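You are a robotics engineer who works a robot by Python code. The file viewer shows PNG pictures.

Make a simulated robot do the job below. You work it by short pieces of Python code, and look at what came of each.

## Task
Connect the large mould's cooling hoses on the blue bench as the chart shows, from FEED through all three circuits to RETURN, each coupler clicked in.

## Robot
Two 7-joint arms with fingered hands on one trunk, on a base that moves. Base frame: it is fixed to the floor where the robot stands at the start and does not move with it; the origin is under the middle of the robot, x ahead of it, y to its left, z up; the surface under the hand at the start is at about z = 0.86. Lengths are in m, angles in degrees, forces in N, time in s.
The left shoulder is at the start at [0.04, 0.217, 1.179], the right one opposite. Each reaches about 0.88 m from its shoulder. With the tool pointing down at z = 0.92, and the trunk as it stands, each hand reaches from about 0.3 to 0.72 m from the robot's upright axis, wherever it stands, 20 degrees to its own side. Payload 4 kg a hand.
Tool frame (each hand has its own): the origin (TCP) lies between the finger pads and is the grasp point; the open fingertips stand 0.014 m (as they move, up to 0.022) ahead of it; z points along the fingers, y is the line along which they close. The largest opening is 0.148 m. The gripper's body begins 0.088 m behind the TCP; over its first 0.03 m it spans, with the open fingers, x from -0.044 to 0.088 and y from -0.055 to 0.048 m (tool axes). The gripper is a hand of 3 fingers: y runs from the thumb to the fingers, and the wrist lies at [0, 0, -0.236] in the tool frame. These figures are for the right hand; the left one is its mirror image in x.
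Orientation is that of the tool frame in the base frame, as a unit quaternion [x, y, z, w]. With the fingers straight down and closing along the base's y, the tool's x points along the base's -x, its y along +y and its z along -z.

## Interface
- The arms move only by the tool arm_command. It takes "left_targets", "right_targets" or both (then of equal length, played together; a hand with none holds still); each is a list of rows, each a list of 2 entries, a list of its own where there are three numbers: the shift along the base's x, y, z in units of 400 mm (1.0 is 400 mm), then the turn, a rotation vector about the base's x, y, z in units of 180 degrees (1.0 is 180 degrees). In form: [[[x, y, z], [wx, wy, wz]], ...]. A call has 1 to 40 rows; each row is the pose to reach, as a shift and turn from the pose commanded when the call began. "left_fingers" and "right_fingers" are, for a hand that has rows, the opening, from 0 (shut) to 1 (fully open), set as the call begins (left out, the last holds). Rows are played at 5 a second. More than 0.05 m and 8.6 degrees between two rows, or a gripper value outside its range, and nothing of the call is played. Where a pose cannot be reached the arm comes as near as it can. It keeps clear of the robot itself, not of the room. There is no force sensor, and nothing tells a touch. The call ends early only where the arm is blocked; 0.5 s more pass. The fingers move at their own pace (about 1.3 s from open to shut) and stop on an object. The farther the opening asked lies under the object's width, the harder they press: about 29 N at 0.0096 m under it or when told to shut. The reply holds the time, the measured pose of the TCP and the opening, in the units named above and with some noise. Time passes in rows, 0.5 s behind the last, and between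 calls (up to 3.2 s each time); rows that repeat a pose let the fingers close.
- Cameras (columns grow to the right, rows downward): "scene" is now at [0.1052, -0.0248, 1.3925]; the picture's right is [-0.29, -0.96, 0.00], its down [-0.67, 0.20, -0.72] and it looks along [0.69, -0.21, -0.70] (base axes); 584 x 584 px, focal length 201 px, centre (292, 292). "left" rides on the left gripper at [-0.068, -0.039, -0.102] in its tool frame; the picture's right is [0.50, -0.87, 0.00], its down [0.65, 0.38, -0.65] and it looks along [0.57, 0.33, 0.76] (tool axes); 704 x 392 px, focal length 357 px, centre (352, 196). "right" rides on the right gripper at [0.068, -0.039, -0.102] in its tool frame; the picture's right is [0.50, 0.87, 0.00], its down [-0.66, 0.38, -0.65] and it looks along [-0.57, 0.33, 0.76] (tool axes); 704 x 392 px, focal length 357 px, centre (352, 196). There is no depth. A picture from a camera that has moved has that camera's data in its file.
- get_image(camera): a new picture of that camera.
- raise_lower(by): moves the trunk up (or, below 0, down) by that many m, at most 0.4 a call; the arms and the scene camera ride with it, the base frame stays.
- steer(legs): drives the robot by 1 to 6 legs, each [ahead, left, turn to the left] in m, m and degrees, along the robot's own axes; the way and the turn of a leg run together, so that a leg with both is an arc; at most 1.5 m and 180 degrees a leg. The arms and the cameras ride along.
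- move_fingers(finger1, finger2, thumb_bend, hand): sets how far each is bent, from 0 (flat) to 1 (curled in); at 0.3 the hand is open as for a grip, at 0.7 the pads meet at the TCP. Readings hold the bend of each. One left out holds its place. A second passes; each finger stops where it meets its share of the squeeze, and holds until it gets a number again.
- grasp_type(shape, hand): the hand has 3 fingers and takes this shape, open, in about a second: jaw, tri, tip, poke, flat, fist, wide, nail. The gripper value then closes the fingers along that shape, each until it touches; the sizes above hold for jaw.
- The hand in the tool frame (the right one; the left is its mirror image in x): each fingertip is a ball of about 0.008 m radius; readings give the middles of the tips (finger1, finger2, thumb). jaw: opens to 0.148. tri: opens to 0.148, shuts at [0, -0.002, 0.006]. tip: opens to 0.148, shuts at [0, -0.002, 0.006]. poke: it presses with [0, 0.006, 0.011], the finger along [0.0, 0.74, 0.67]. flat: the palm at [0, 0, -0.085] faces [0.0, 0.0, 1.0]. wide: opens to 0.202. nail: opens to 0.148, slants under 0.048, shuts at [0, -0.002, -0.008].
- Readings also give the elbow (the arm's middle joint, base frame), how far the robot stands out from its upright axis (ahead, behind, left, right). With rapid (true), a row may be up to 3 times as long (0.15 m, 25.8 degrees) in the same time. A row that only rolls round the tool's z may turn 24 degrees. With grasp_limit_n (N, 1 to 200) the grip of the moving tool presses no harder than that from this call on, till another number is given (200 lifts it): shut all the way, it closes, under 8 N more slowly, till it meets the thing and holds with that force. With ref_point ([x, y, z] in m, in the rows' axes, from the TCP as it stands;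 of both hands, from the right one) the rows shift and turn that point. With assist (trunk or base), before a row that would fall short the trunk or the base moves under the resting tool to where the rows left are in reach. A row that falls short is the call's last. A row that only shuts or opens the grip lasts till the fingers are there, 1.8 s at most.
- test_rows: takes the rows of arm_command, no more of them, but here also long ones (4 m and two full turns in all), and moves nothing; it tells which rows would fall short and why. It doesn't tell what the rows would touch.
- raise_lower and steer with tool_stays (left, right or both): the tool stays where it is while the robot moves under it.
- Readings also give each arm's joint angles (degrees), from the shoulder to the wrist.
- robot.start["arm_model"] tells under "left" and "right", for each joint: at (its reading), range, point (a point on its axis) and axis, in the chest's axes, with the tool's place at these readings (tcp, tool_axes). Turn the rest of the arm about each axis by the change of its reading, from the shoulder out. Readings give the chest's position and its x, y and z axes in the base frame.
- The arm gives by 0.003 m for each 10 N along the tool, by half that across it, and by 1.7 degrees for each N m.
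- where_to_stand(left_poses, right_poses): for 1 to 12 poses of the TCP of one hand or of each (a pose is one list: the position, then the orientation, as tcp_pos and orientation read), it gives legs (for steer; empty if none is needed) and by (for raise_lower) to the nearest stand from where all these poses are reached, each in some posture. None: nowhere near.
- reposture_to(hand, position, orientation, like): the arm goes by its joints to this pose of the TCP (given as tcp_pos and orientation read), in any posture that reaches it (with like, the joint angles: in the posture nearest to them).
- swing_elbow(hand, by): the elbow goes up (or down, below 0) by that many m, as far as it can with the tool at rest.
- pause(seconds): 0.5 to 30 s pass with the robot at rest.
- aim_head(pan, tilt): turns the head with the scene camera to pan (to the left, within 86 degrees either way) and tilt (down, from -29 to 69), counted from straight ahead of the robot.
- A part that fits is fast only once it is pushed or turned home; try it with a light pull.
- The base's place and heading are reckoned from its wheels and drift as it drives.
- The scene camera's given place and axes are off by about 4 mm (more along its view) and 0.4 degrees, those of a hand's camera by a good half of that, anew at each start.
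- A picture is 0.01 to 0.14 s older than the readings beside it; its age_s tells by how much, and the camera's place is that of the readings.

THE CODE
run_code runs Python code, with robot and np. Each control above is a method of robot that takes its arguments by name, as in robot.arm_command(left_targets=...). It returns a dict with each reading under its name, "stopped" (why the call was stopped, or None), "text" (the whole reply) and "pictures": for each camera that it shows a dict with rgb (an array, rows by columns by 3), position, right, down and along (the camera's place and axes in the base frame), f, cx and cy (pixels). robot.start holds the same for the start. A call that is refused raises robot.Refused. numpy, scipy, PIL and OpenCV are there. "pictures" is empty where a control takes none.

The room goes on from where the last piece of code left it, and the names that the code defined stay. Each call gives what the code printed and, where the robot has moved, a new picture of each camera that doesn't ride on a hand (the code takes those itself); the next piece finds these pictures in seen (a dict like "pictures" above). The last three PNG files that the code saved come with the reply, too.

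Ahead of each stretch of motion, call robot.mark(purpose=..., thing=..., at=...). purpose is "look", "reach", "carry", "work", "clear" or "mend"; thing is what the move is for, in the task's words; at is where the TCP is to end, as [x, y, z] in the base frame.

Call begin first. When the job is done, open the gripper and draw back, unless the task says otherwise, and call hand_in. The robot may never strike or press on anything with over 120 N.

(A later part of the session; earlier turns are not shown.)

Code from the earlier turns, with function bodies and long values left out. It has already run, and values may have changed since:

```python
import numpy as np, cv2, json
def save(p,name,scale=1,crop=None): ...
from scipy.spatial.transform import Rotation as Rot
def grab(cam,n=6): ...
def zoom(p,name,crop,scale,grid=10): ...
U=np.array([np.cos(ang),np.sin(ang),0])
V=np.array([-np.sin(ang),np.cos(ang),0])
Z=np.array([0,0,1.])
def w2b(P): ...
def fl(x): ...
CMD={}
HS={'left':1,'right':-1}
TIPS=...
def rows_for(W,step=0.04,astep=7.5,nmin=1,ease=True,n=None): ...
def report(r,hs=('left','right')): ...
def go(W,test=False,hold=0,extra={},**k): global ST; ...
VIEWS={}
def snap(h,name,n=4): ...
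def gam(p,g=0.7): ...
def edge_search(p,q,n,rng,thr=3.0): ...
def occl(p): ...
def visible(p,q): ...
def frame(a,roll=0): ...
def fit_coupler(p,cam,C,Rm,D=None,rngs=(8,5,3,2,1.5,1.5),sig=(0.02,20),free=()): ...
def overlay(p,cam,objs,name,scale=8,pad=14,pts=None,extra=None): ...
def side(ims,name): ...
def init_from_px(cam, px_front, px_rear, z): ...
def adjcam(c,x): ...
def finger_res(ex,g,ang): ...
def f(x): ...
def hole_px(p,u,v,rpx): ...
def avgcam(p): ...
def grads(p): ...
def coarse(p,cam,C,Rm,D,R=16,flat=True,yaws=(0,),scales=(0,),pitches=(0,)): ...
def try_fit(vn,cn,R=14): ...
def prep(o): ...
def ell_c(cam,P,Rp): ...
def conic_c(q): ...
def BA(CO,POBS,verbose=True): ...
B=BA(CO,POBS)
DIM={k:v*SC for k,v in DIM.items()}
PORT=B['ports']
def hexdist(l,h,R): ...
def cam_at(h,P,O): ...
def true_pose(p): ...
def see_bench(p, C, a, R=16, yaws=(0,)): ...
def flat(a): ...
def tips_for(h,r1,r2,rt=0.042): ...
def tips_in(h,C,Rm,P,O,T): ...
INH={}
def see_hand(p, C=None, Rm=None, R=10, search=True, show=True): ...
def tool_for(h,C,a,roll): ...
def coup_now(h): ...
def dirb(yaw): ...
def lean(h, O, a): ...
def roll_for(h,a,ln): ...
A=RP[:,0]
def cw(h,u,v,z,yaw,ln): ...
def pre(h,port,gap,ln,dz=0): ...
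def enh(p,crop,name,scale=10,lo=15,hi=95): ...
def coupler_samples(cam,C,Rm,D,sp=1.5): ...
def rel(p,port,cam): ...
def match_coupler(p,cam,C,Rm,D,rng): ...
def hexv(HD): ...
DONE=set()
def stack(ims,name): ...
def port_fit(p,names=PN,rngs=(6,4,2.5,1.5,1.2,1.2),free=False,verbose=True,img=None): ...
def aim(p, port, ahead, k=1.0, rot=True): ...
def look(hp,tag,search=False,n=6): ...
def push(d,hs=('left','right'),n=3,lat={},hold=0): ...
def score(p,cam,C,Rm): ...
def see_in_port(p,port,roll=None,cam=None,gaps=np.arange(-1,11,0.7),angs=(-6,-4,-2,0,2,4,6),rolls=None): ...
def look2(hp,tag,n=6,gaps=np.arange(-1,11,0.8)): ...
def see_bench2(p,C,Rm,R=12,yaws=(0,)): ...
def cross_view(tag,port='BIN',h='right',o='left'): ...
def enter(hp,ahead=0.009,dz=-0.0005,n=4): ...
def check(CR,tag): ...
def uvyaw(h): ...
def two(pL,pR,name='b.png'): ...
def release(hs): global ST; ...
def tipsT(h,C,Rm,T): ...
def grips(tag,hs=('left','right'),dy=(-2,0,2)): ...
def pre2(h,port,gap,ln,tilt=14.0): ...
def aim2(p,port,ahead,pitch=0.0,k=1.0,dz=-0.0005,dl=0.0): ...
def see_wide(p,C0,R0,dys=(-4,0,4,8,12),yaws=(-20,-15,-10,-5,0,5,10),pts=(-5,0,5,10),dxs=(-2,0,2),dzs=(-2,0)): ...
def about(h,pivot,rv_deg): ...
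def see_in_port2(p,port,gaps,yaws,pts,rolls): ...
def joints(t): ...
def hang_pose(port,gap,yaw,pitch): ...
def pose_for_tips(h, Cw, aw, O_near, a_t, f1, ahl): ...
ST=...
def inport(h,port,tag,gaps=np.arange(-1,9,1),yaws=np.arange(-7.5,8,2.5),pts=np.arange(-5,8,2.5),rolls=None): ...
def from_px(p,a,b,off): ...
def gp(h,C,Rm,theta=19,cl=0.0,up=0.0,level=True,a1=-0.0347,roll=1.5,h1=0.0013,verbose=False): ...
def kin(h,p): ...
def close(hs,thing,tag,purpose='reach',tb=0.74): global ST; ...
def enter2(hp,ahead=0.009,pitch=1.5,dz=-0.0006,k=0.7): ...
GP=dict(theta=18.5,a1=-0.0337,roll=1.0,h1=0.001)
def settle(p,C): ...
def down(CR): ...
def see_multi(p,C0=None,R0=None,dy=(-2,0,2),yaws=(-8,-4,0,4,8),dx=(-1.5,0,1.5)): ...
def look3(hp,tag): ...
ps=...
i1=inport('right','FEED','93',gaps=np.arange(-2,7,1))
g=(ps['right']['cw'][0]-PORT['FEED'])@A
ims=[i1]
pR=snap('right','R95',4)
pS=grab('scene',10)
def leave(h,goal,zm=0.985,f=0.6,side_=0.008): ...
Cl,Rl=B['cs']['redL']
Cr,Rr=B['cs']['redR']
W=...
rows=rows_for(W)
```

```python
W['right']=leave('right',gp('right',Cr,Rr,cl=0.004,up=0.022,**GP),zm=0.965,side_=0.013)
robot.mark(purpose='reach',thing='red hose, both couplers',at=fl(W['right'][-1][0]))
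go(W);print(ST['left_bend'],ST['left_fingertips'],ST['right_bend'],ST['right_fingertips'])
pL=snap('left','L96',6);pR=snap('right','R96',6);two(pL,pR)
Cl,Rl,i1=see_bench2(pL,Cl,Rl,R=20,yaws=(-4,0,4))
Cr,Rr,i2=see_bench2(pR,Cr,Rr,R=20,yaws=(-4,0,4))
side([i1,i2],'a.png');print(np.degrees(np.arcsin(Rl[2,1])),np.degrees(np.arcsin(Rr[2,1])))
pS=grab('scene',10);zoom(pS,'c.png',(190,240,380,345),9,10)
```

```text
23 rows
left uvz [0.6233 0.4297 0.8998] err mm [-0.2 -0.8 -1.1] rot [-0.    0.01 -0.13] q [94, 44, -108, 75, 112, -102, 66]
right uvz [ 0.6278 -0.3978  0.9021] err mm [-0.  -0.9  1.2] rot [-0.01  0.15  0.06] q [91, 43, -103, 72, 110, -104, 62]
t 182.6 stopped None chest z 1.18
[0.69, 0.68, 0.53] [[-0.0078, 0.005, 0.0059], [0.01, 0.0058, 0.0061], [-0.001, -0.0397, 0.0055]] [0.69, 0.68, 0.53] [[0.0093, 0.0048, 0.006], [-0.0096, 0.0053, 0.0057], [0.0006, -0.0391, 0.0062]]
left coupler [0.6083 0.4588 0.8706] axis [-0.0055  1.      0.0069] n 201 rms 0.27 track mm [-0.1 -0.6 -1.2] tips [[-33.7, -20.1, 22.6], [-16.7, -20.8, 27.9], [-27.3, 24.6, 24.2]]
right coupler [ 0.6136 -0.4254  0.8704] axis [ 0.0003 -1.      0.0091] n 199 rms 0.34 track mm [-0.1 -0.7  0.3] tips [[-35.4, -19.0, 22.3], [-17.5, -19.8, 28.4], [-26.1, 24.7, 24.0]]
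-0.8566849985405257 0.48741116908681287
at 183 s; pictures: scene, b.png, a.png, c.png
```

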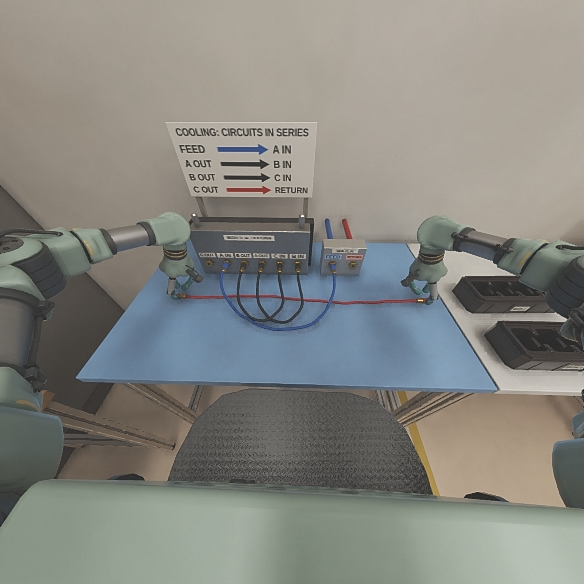

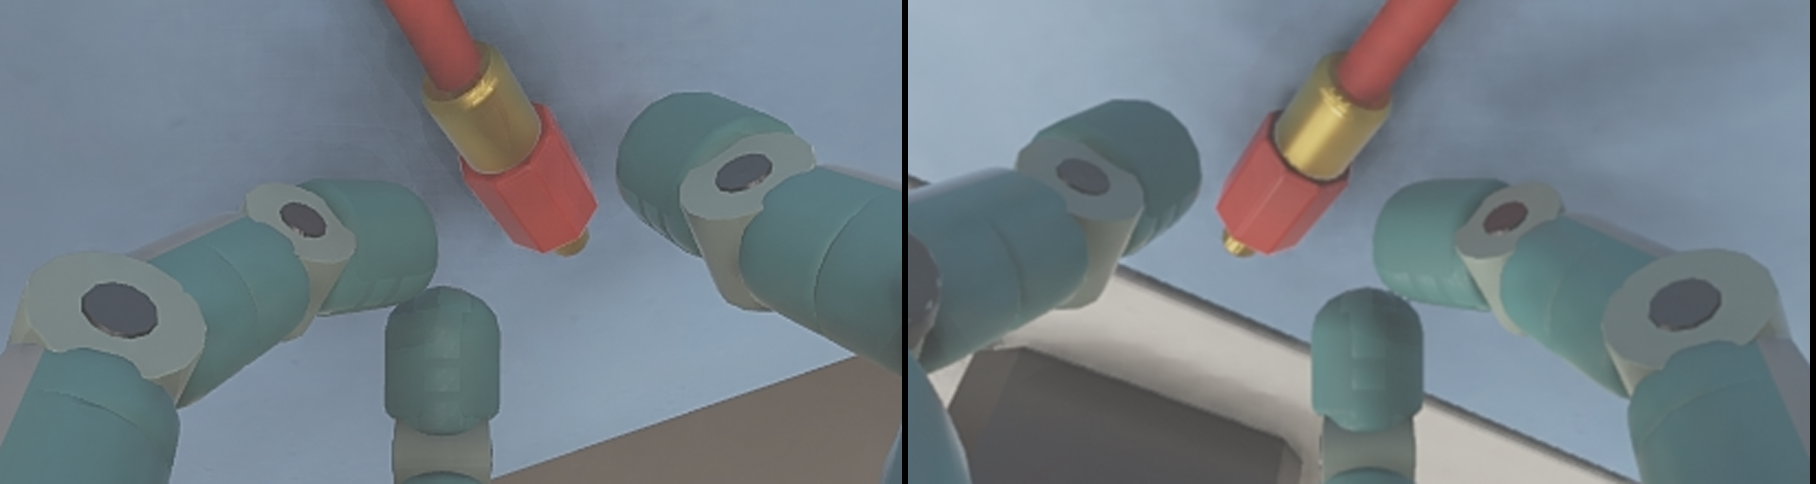

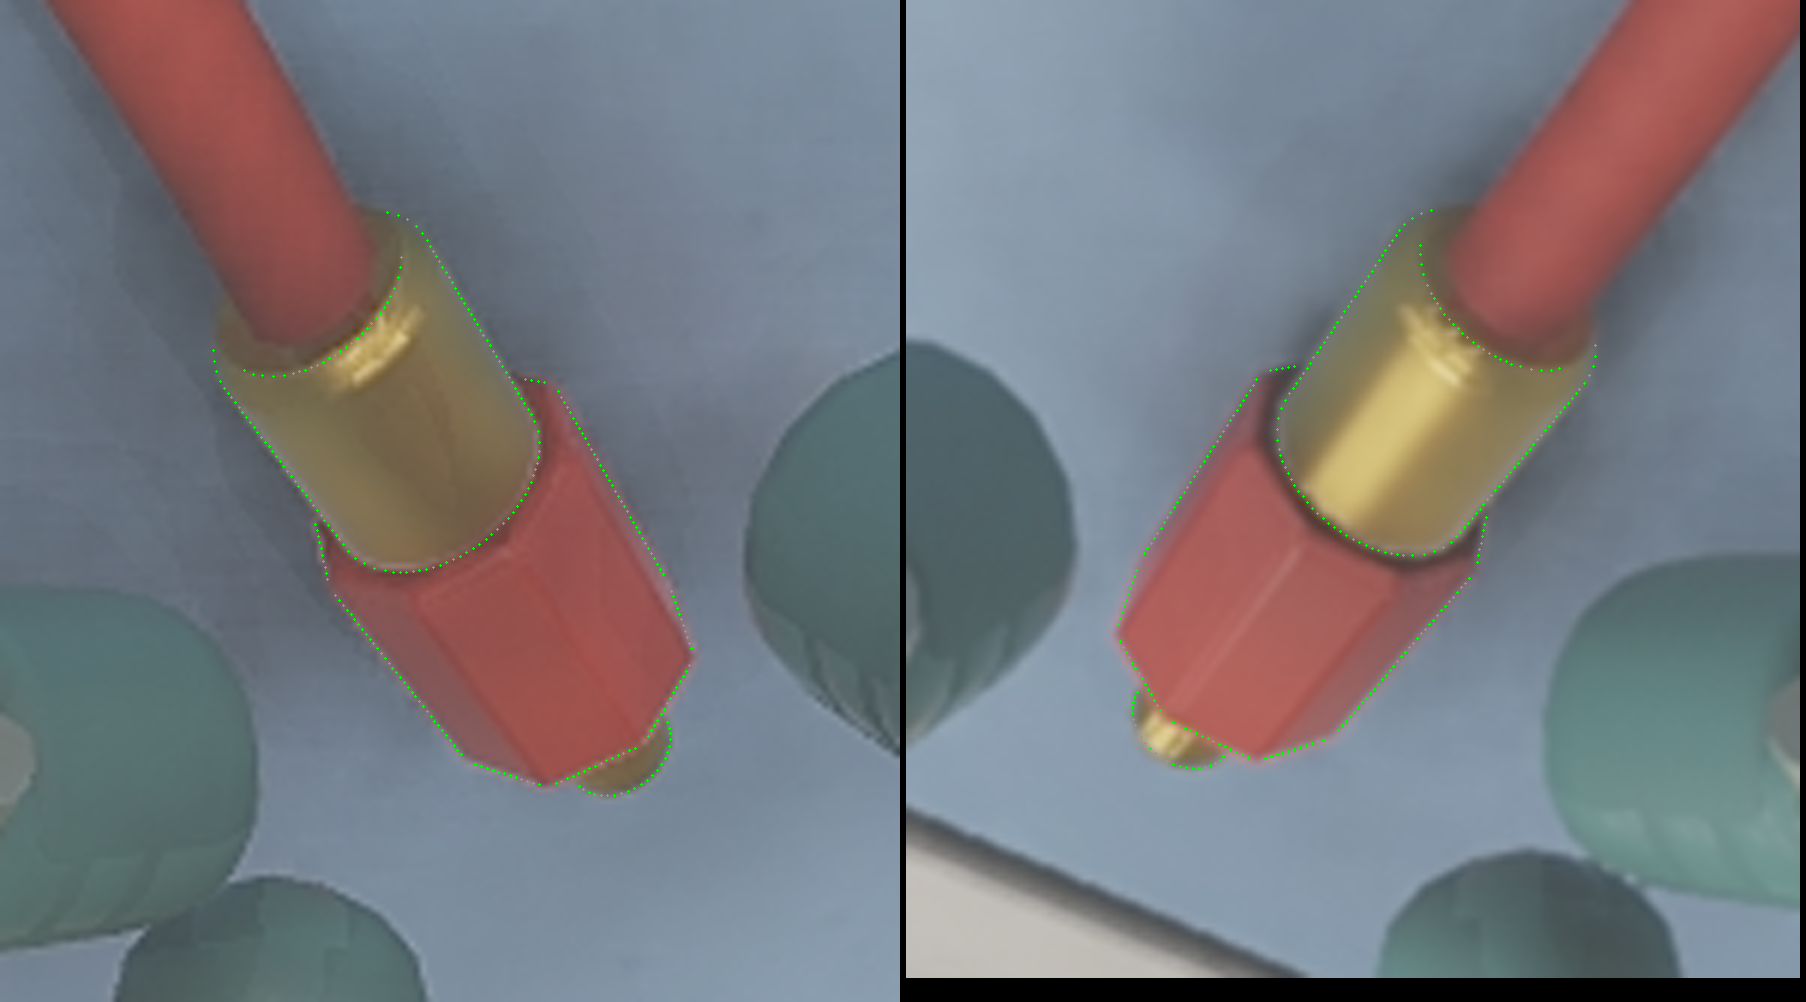

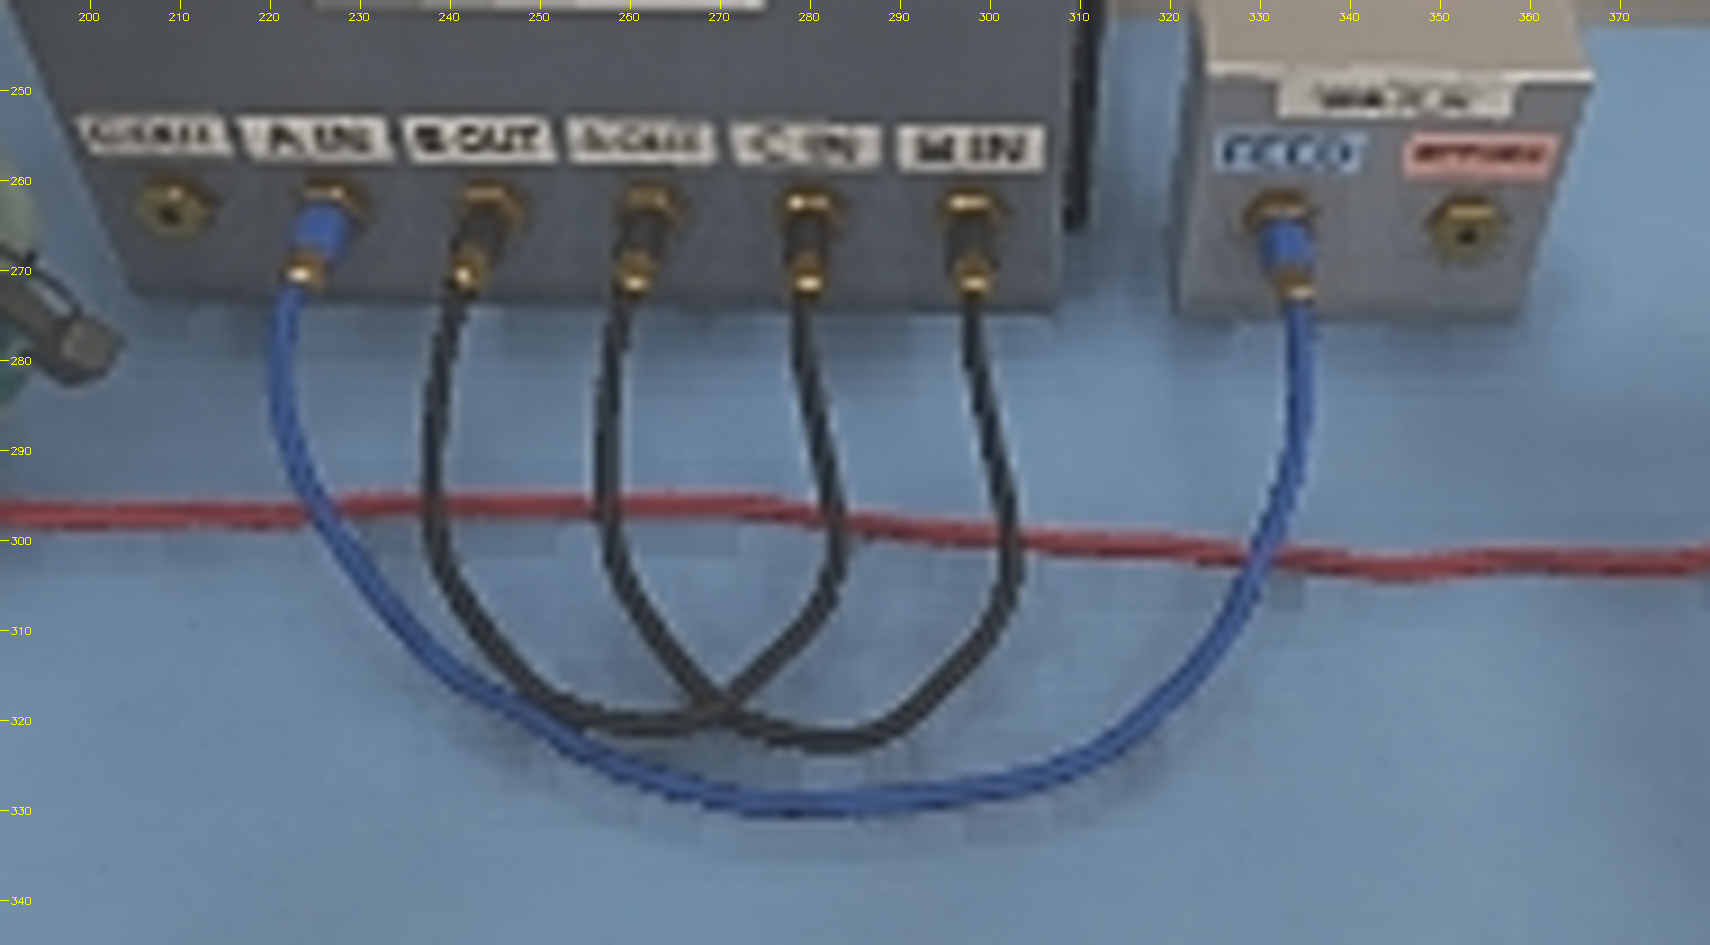

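```python
CR={'left':(settle(pL,Cl)+Z*0.0003,Rl),'right':(settle(pR,Cr)+Z*0.0002,Rr)}
GP['a1']=-0.034
W=down(CR)
robot.mark(purpose='reach',thing='red hose, both couplers',at=fl(W['right'][-1][0]))
go(W,nmin=4)
CR=check(CR,'97')
for h in CR: kin(h,VIEWS[h[0].upper()+'97']);print(tipsT(h,*INH[h],TIPS[h]))
```

```text
4 rows
left uvz [0.6196 0.4291 0.8808] err mm [-0.3 -0.5  1.9] rot [ 0.22  0.06 -0.16] q [92, 44, -108, 75, 110, -100, 66]
right uvz [ 0.6237 -0.3976  0.8776] err mm [-1.4 -0.8 -1.2] rot [ 0.19  0.3  -0.01] q [89, 43, -104, 72, 109, -102, 63]
t 183.8 stopped None chest z 1.18
left coupler [0.6084 0.4582 0.8691] axis [-0.005   1.      0.0036] n 185 rms 0.28 track mm [ 0.  -0.4  1.4] tips [[-34.1, -16.6, 1.9], [-17.1, -17.2, 7.3], [-28.1, 28.2, 3.6]]
right coupler [ 0.614  -0.4252  0.8698] axis [ 0.0017 -1.      0.0065] n 166 rms 0.31 track mm [-0.6 -0.7 -0.7] tips [[-35.2, -16.2, 0.6], [-17.4, -16.4, 6.7], [-27.3, 27.8, 2.4]]
left nominal tips above axis (kinematics) [2.4 7.9 3.9]
[[-33.6, -15.9, 1.6], [-17.2, -17.3, 7.1], [-26.9, 27.4, 3.9]]
right nominal tips above axis (kinematics) [0.2 5.6 1.8]
[[-33.4, -15.6, 1.0], [-16.9, -16.9, 6.4], [-26.8, 27.7, 3.2]]
at 184 s; pictures: scene, a.png
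```

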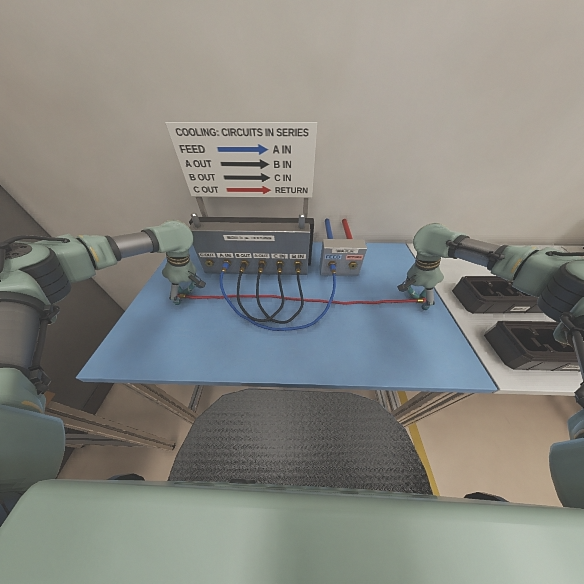

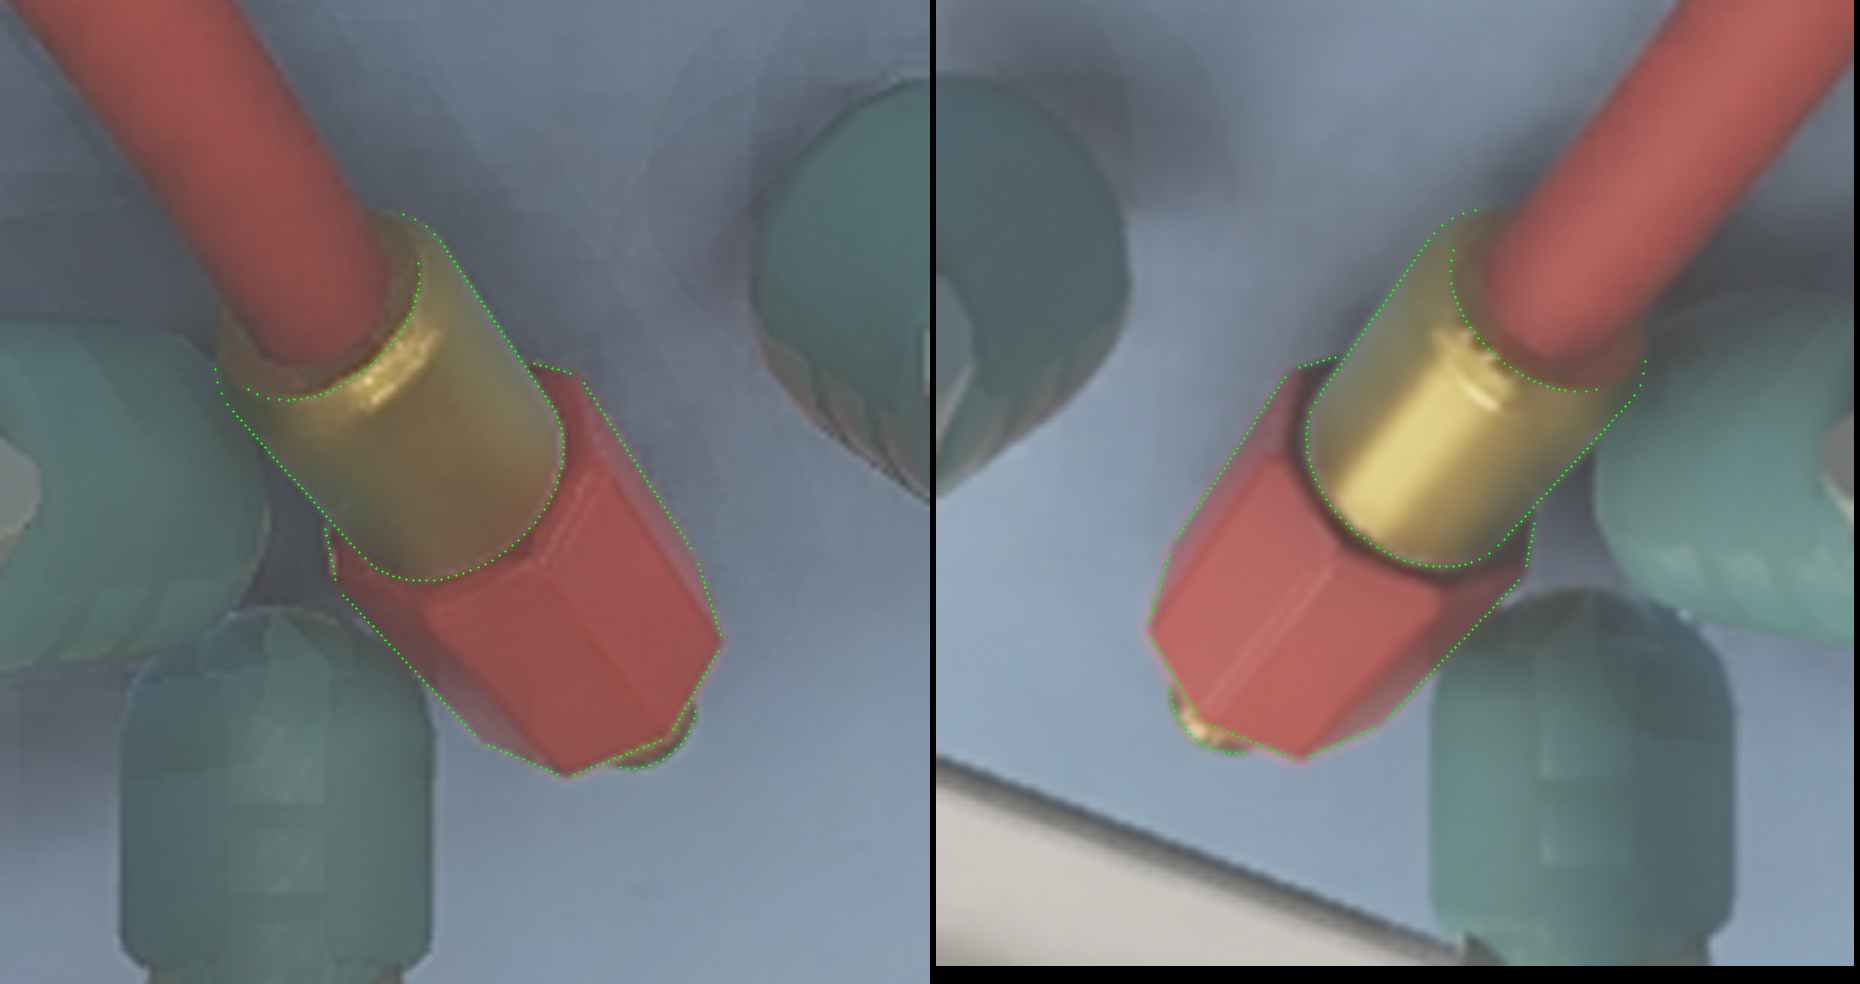

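```python
P,O=CMD['left'];P=P-Z*0.0011
robot.mark(purpose='reach',thing='red hose, both couplers',at=fl(P))
go({'left':[(P,O)]},nmin=1)
CR.update(check({'left':CR['left']},'98'));kin('left',VIEWS['L98']);tt=tipsT('left',*INH['left'],TIPS['left']);print(tt)
if 0.2<tt[0][2]<1.6:
    ims=[]
    for h in ('left','right'):
        robot.mark(purpose='reach',thing='red hose couplers',at=fl(CMD[h][0]))
        r=robot.move_fingers(thumb_bend=0.74,hand=h);ST=r;print(h,r[h+'_bend'],r[h+'_fingertips'],r['stopped'])
    report(r)
    INH['left']=VIEWS['L89']['inh'];INH['right']=(VIEWS['R89']['inh'][0],VIEWS['R97']['inh'][1] if 'inh' in VIEWS['R97'] else INH['right'][1])
    grips('99')
```

```text
1 rows
left uvz [0.6189 0.4291 0.8784] err mm [-1.1 -0.5  0.6] rot [ 0.04  0.19 -0.14] q [92, 44, -108, 75, 110, -100, 66]
t 184.4 stopped None chest z 1.18
left coupler [0.609  0.4585 0.8687] axis [-0.0051  1.      0.0048] n 190 rms 0.36 track mm [-0.9 -0.8  0.5] tips [[-34.4, -16.0, 1.2], [-17.5, -16.6, 6.6], [-28.4, 28.8, 2.9]]
left nominal tips above axis (kinematics) [0.4 5.9 1.9]
[[-34.0, -15.2, 1.0], [-17.5, -16.6, 6.4], [-27.3, 28.1, 3.2]]
left [0.67, 0.66, 0.69] [[-0.0086, 0.0096, 0.0073], [0.0106, 0.0116, 0.0076], [0.0003, -0.0139, 0.0078]] None
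right [0.67, 0.66, 0.69] [[0.0093, 0.0074, 0.0067], [-0.0103, 0.0094, 0.0081], [0.0, -0.0156, 0.0102]] None
left uvz [0.6209 0.4277 0.8789] err mm [ 0.9 -1.9  1.1] rot [ 0.07 -0.11 -0.26] q [92, 44, -108, 75, 110, -100, 66]
right uvz [ 0.6243 -0.3976  0.8798] err mm [-0.8 -0.8  1. ] rot [0.05 0.12 0.02] q [89, 43, -103, 71, 109, -102, 63]
t 187.1 stopped None chest z 1.1794
left in hand [24.18 -2.57 16.8 ] axis [0.9472 0.0144 0.3204] | world yaw 89.8 pitch -0.1 roll 8.9 n 95 rms 0.35
    tips [[-33.9, -12.7, 0.7], [-16.7, -12.9, 6.7], [-25.7, 10.9, -1.1]] [0.67, 0.66, 0.69]
    tool-frame tips [[-33.9, -12.7, -1.4], [-16.7, -13.9, 4.4], [-25.7, 11.0, 0.8]] [[-0.0086, 0.0096, 0.0073], [0.0096, 0.0111, 0.0073], [0.0003, -0.0139, 0.0078]]
right in hand [-29.04   1.88  18.17] axis [-0.9908  0.0443  0.1281] | world yaw -88.0 pitch 11.1 roll -22.4 n 59 rms 0.4
    tips [[-39.2, -4.1, 8.8], [-19.5, -4.7, 10.3], [-30.6, 16.5, -2.6]] [0.67, 0.66, 0.69]
    tool-frame tips [[-39.2, -7.2, 6.5], [-19.5, -8.3, 7.6], [-30.6, 16.2, 4.1]] [[0.0093, 0.0074, 0.0067], [-0.0103, 0.0094, 0.0081], [0.0, -0.0156, 0.0102]]
at 187 s; pictures: scene, a.png, b.png
```

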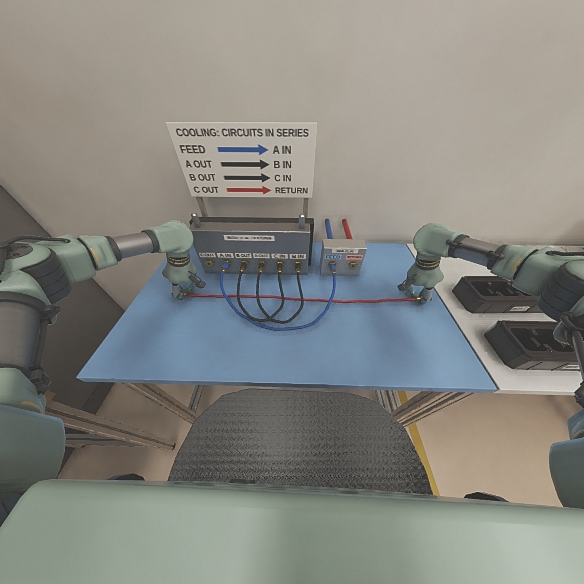

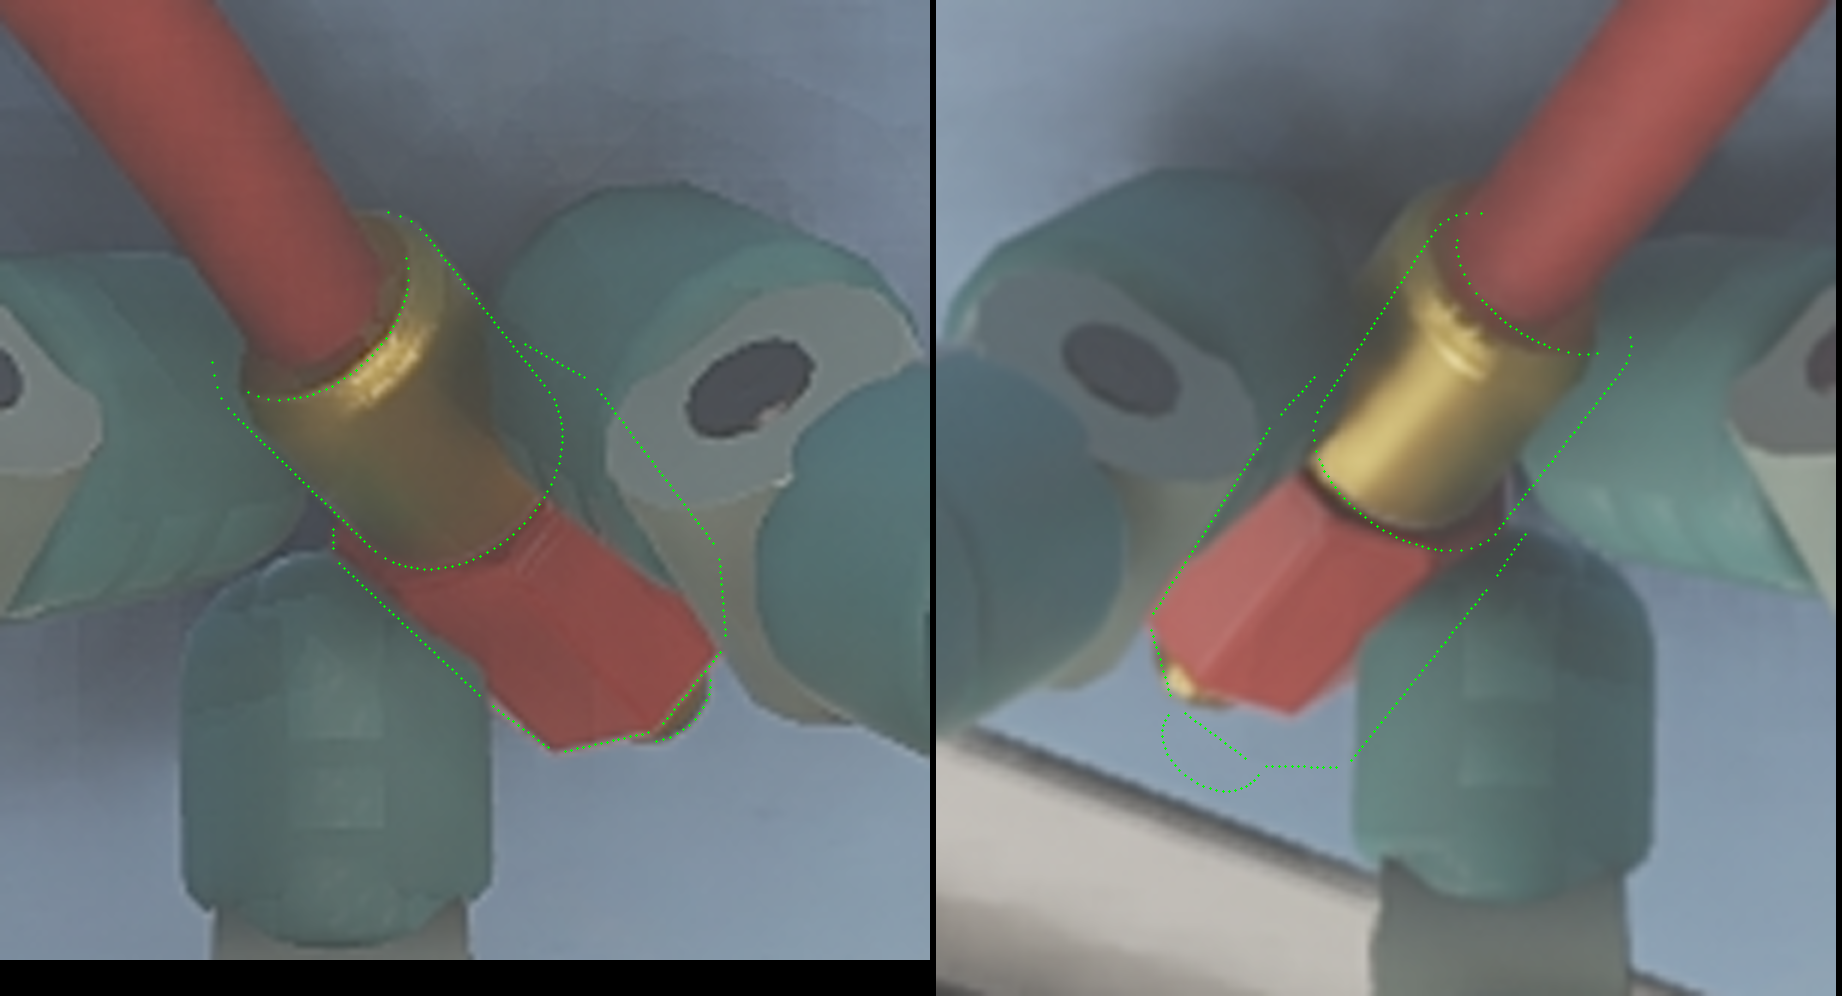

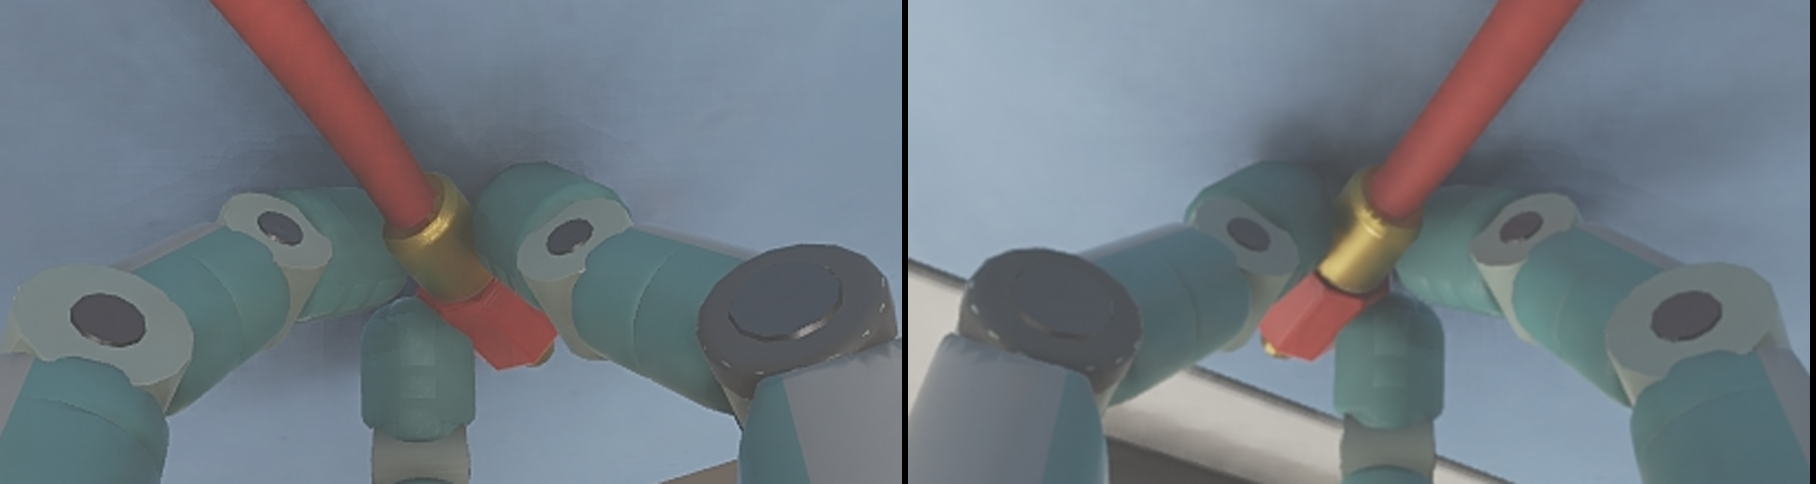

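```python
INH['right']=(np.array([-0.0245,-0.002,0.019]),VIEWS['R89']['inh'][1]@Rot.from_euler('x',9,degrees=True).as_matrix())
W={'left':[(CMD['left'][0]+Z*0.02+V*0.004,CMD['left'][1])],'right':[(CMD['right'][0]+Z*0.02+V*0.016,CMD['right'][1])]}
robot.mark(purpose='carry',thing='red hose to C OUT and RETURN',at=fl(W['right'][-1][0]))
go(W,nmin=3)
grips('100',dy=(-3,-1.5,0,1.5))
```

```text
3 rows
left uvz [0.6206 0.4337 0.897 ] err mm [ 0.6  0.  -0.8] rot [ 0.02  0.18 -0.05] q [94, 44, -108, 76, 112, -102, 66]
right uvz [ 0.6256 -0.3813  0.8989] err mm [ 0.6 -0.5  0.1] rot [0.13 0.23 0.1 ] q [92, 42, -104, 74, 112, -105, 66]
t 188.3 stopped None chest z 1.18
left in hand [24.95 -2.28 18.11] axis [0.9481 0.0151 0.3177] | world yaw 89.8 pitch 0.0 roll 10.4 n 93 rms 0.39
    tips [[-35.1, -12.2, 2.1], [-17.8, -12.3, 8.0], [-26.8, 11.4, -0.3]] [0.67, 0.66, 0.69]
    tool-frame tips [[-35.1, -12.4, -0.3], [-17.8, -13.6, 5.4], [-26.8, 11.2, 1.9]] [[-0.0086, 0.0096, 0.0073], [0.0096, 0.0111, 0.0073], [0.0003, -0.0139, 0.0078]]
right in hand [-32.24   1.16  30.32] axis [-0.9521  0.0016  0.3059] | world yaw -90.3 pitch 0.5 roll 0.7 n 75 rms 0.5
    tips [[-46.2, -6.1, 9.9], [-27.7, -8.2, 14.5], [-37.2, 18.3, 9.2]] [0.68, 0.66, 0.69]
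    tool-frame tips [[-46.2, -6.1, 9.9], [-27.7, -8.3, 14.4], [-37.2, 18.3, 9.3]] [[0.0087, 0.0072, 0.0068], [-0.0103, 0.0094, 0.0081], [0.0003, -0.0172, 0.0101]]
at 188 s; pictures: scene, a.png, b.png
```

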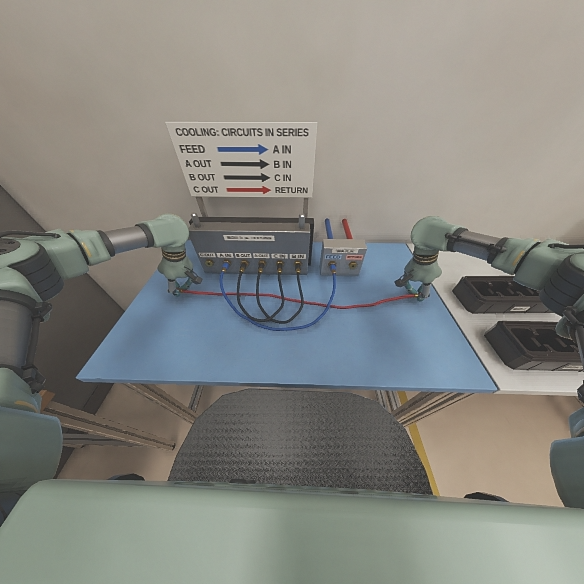

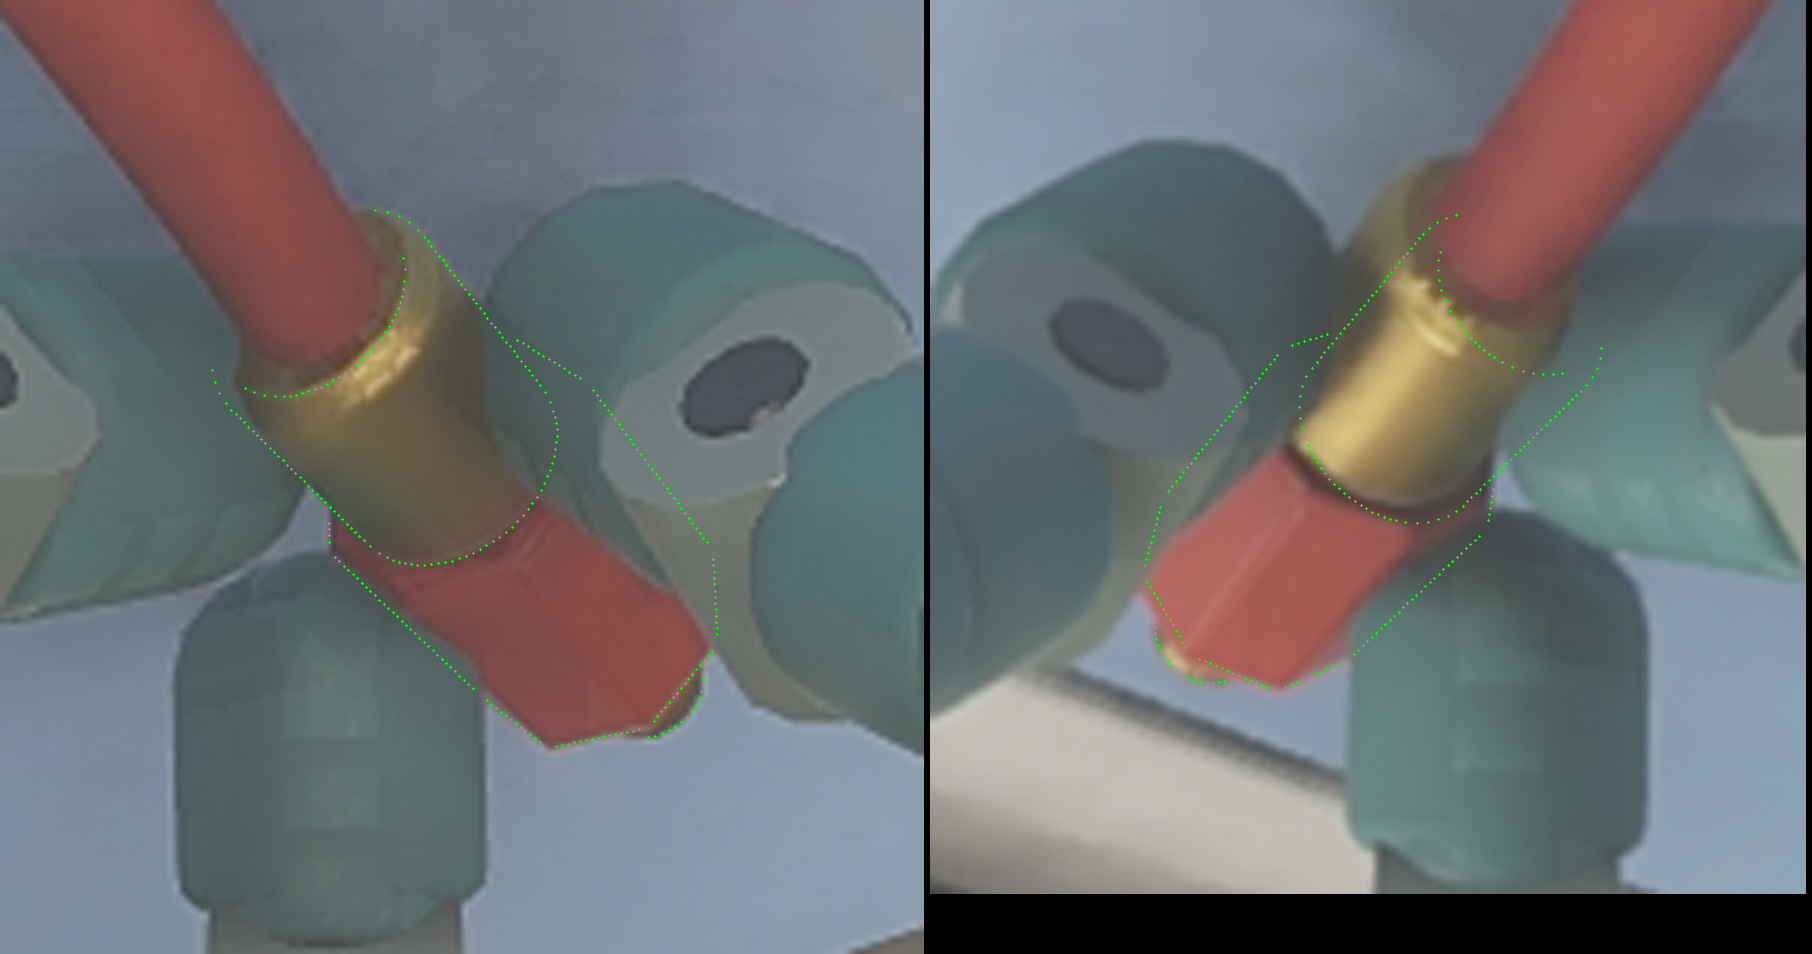

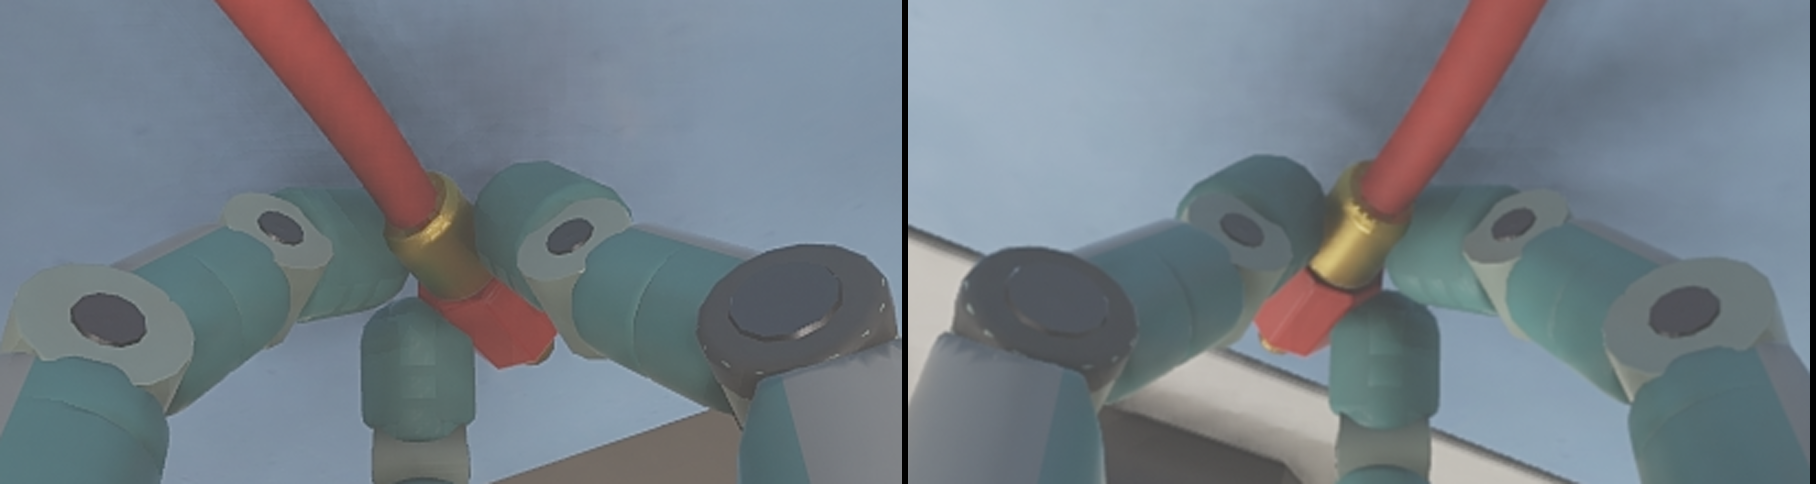

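```python
import inspect
print(VIEWS['R89']['inh'])
p=snap('right','R101',8)
C0,R0=VIEWS['R89']['inh']
C0=C0+np.array([0,-0.0025,0.0015])
im=see_wide(p,C0,R0,dys=(-4,-2,0,2,4),yaws=(-12,-8,-4,0,4,8,12),pts=(-6,-3,0,3,6),dxs=(-3,-1.5,0,1.5,3),dzs=(-2,0,2))
print(INH['right'])
side([im],'a.png')
pl=snap('left','L101',8)
two(pl,p)
```

```text
(array([-0.0242, -0.0002,  0.0177]), array([[-0.9474,  0.1048, -0.3025],
       [ 0.0495,  0.9815,  0.1848],
       [ 0.3163,  0.1601, -0.935 ]]))
score 3.434062651560841
right in hand [-22.59  -3.88  18.18] axis [-0.9227  0.1836  0.3391] | world yaw -79.7 pitch -1.6 roll -22.2 n 63 rms 0.48
    tips [[-30.7, -15.6, 6.7], [-12.3, -12.4, 11.1], [-26.3, 7.8, -3.7]] [0.68, 0.66, 0.69]
(array([-0.0226, -0.0039,  0.0182]), array([[-0.9227,  0.2957, -0.2475],
       [ 0.1836,  0.9013,  0.3922],
       [ 0.3391,  0.3165, -0.8859]]))
at 188 s; pictures: a.png, b.png
```

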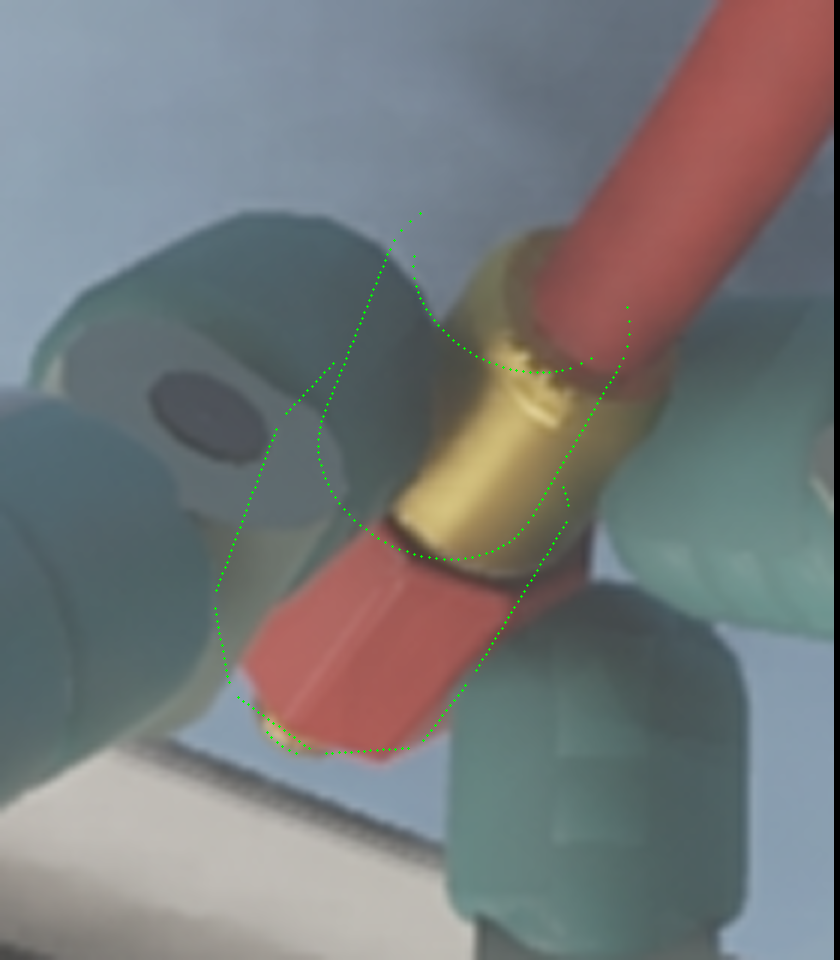

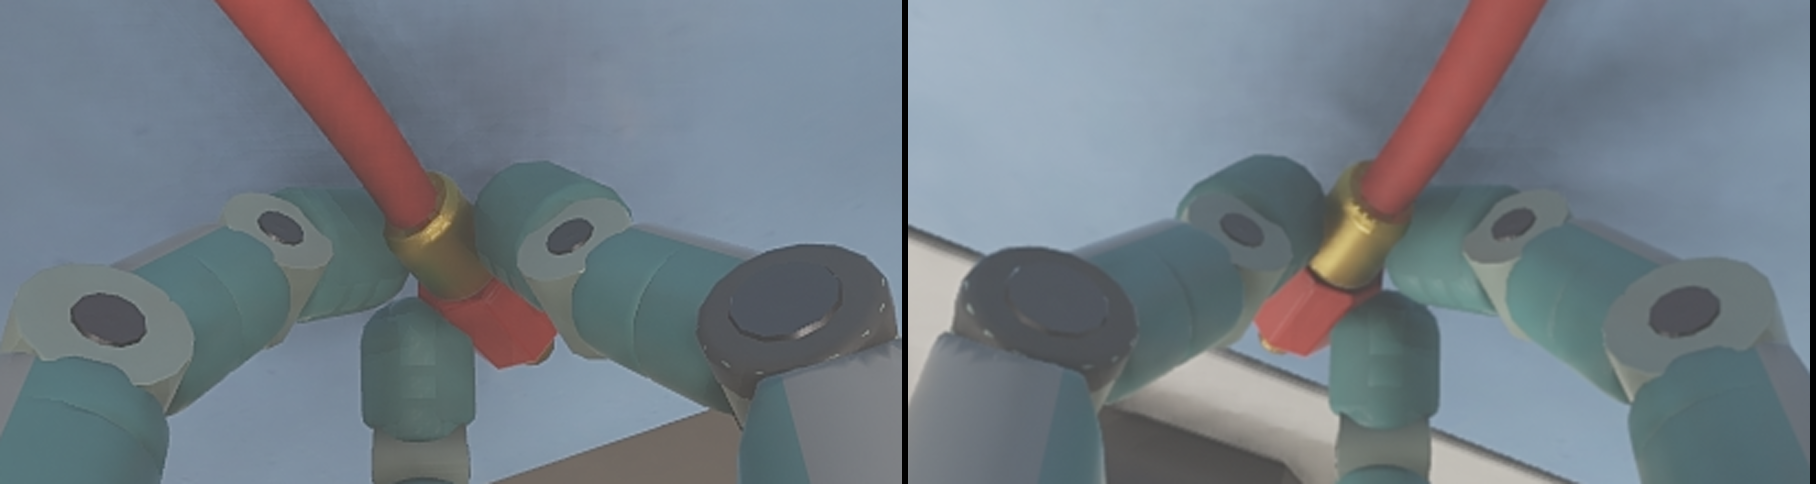

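```python
print(DIM)
zoom(gam(p),'a.png',(290,90,410,220),8)
```

```text
{'nose': 0.0111, 'rn': 0.00424, 'cn': 0.0013, 'L': 0.024144000000000002, 'R': 0.00979844, 'c': 0.0009054, 'Lf': 0.017705600000000002, 'rf': 0.00732368, 'cf': 0.0013078}
at 188 s; pictures: a.png
```

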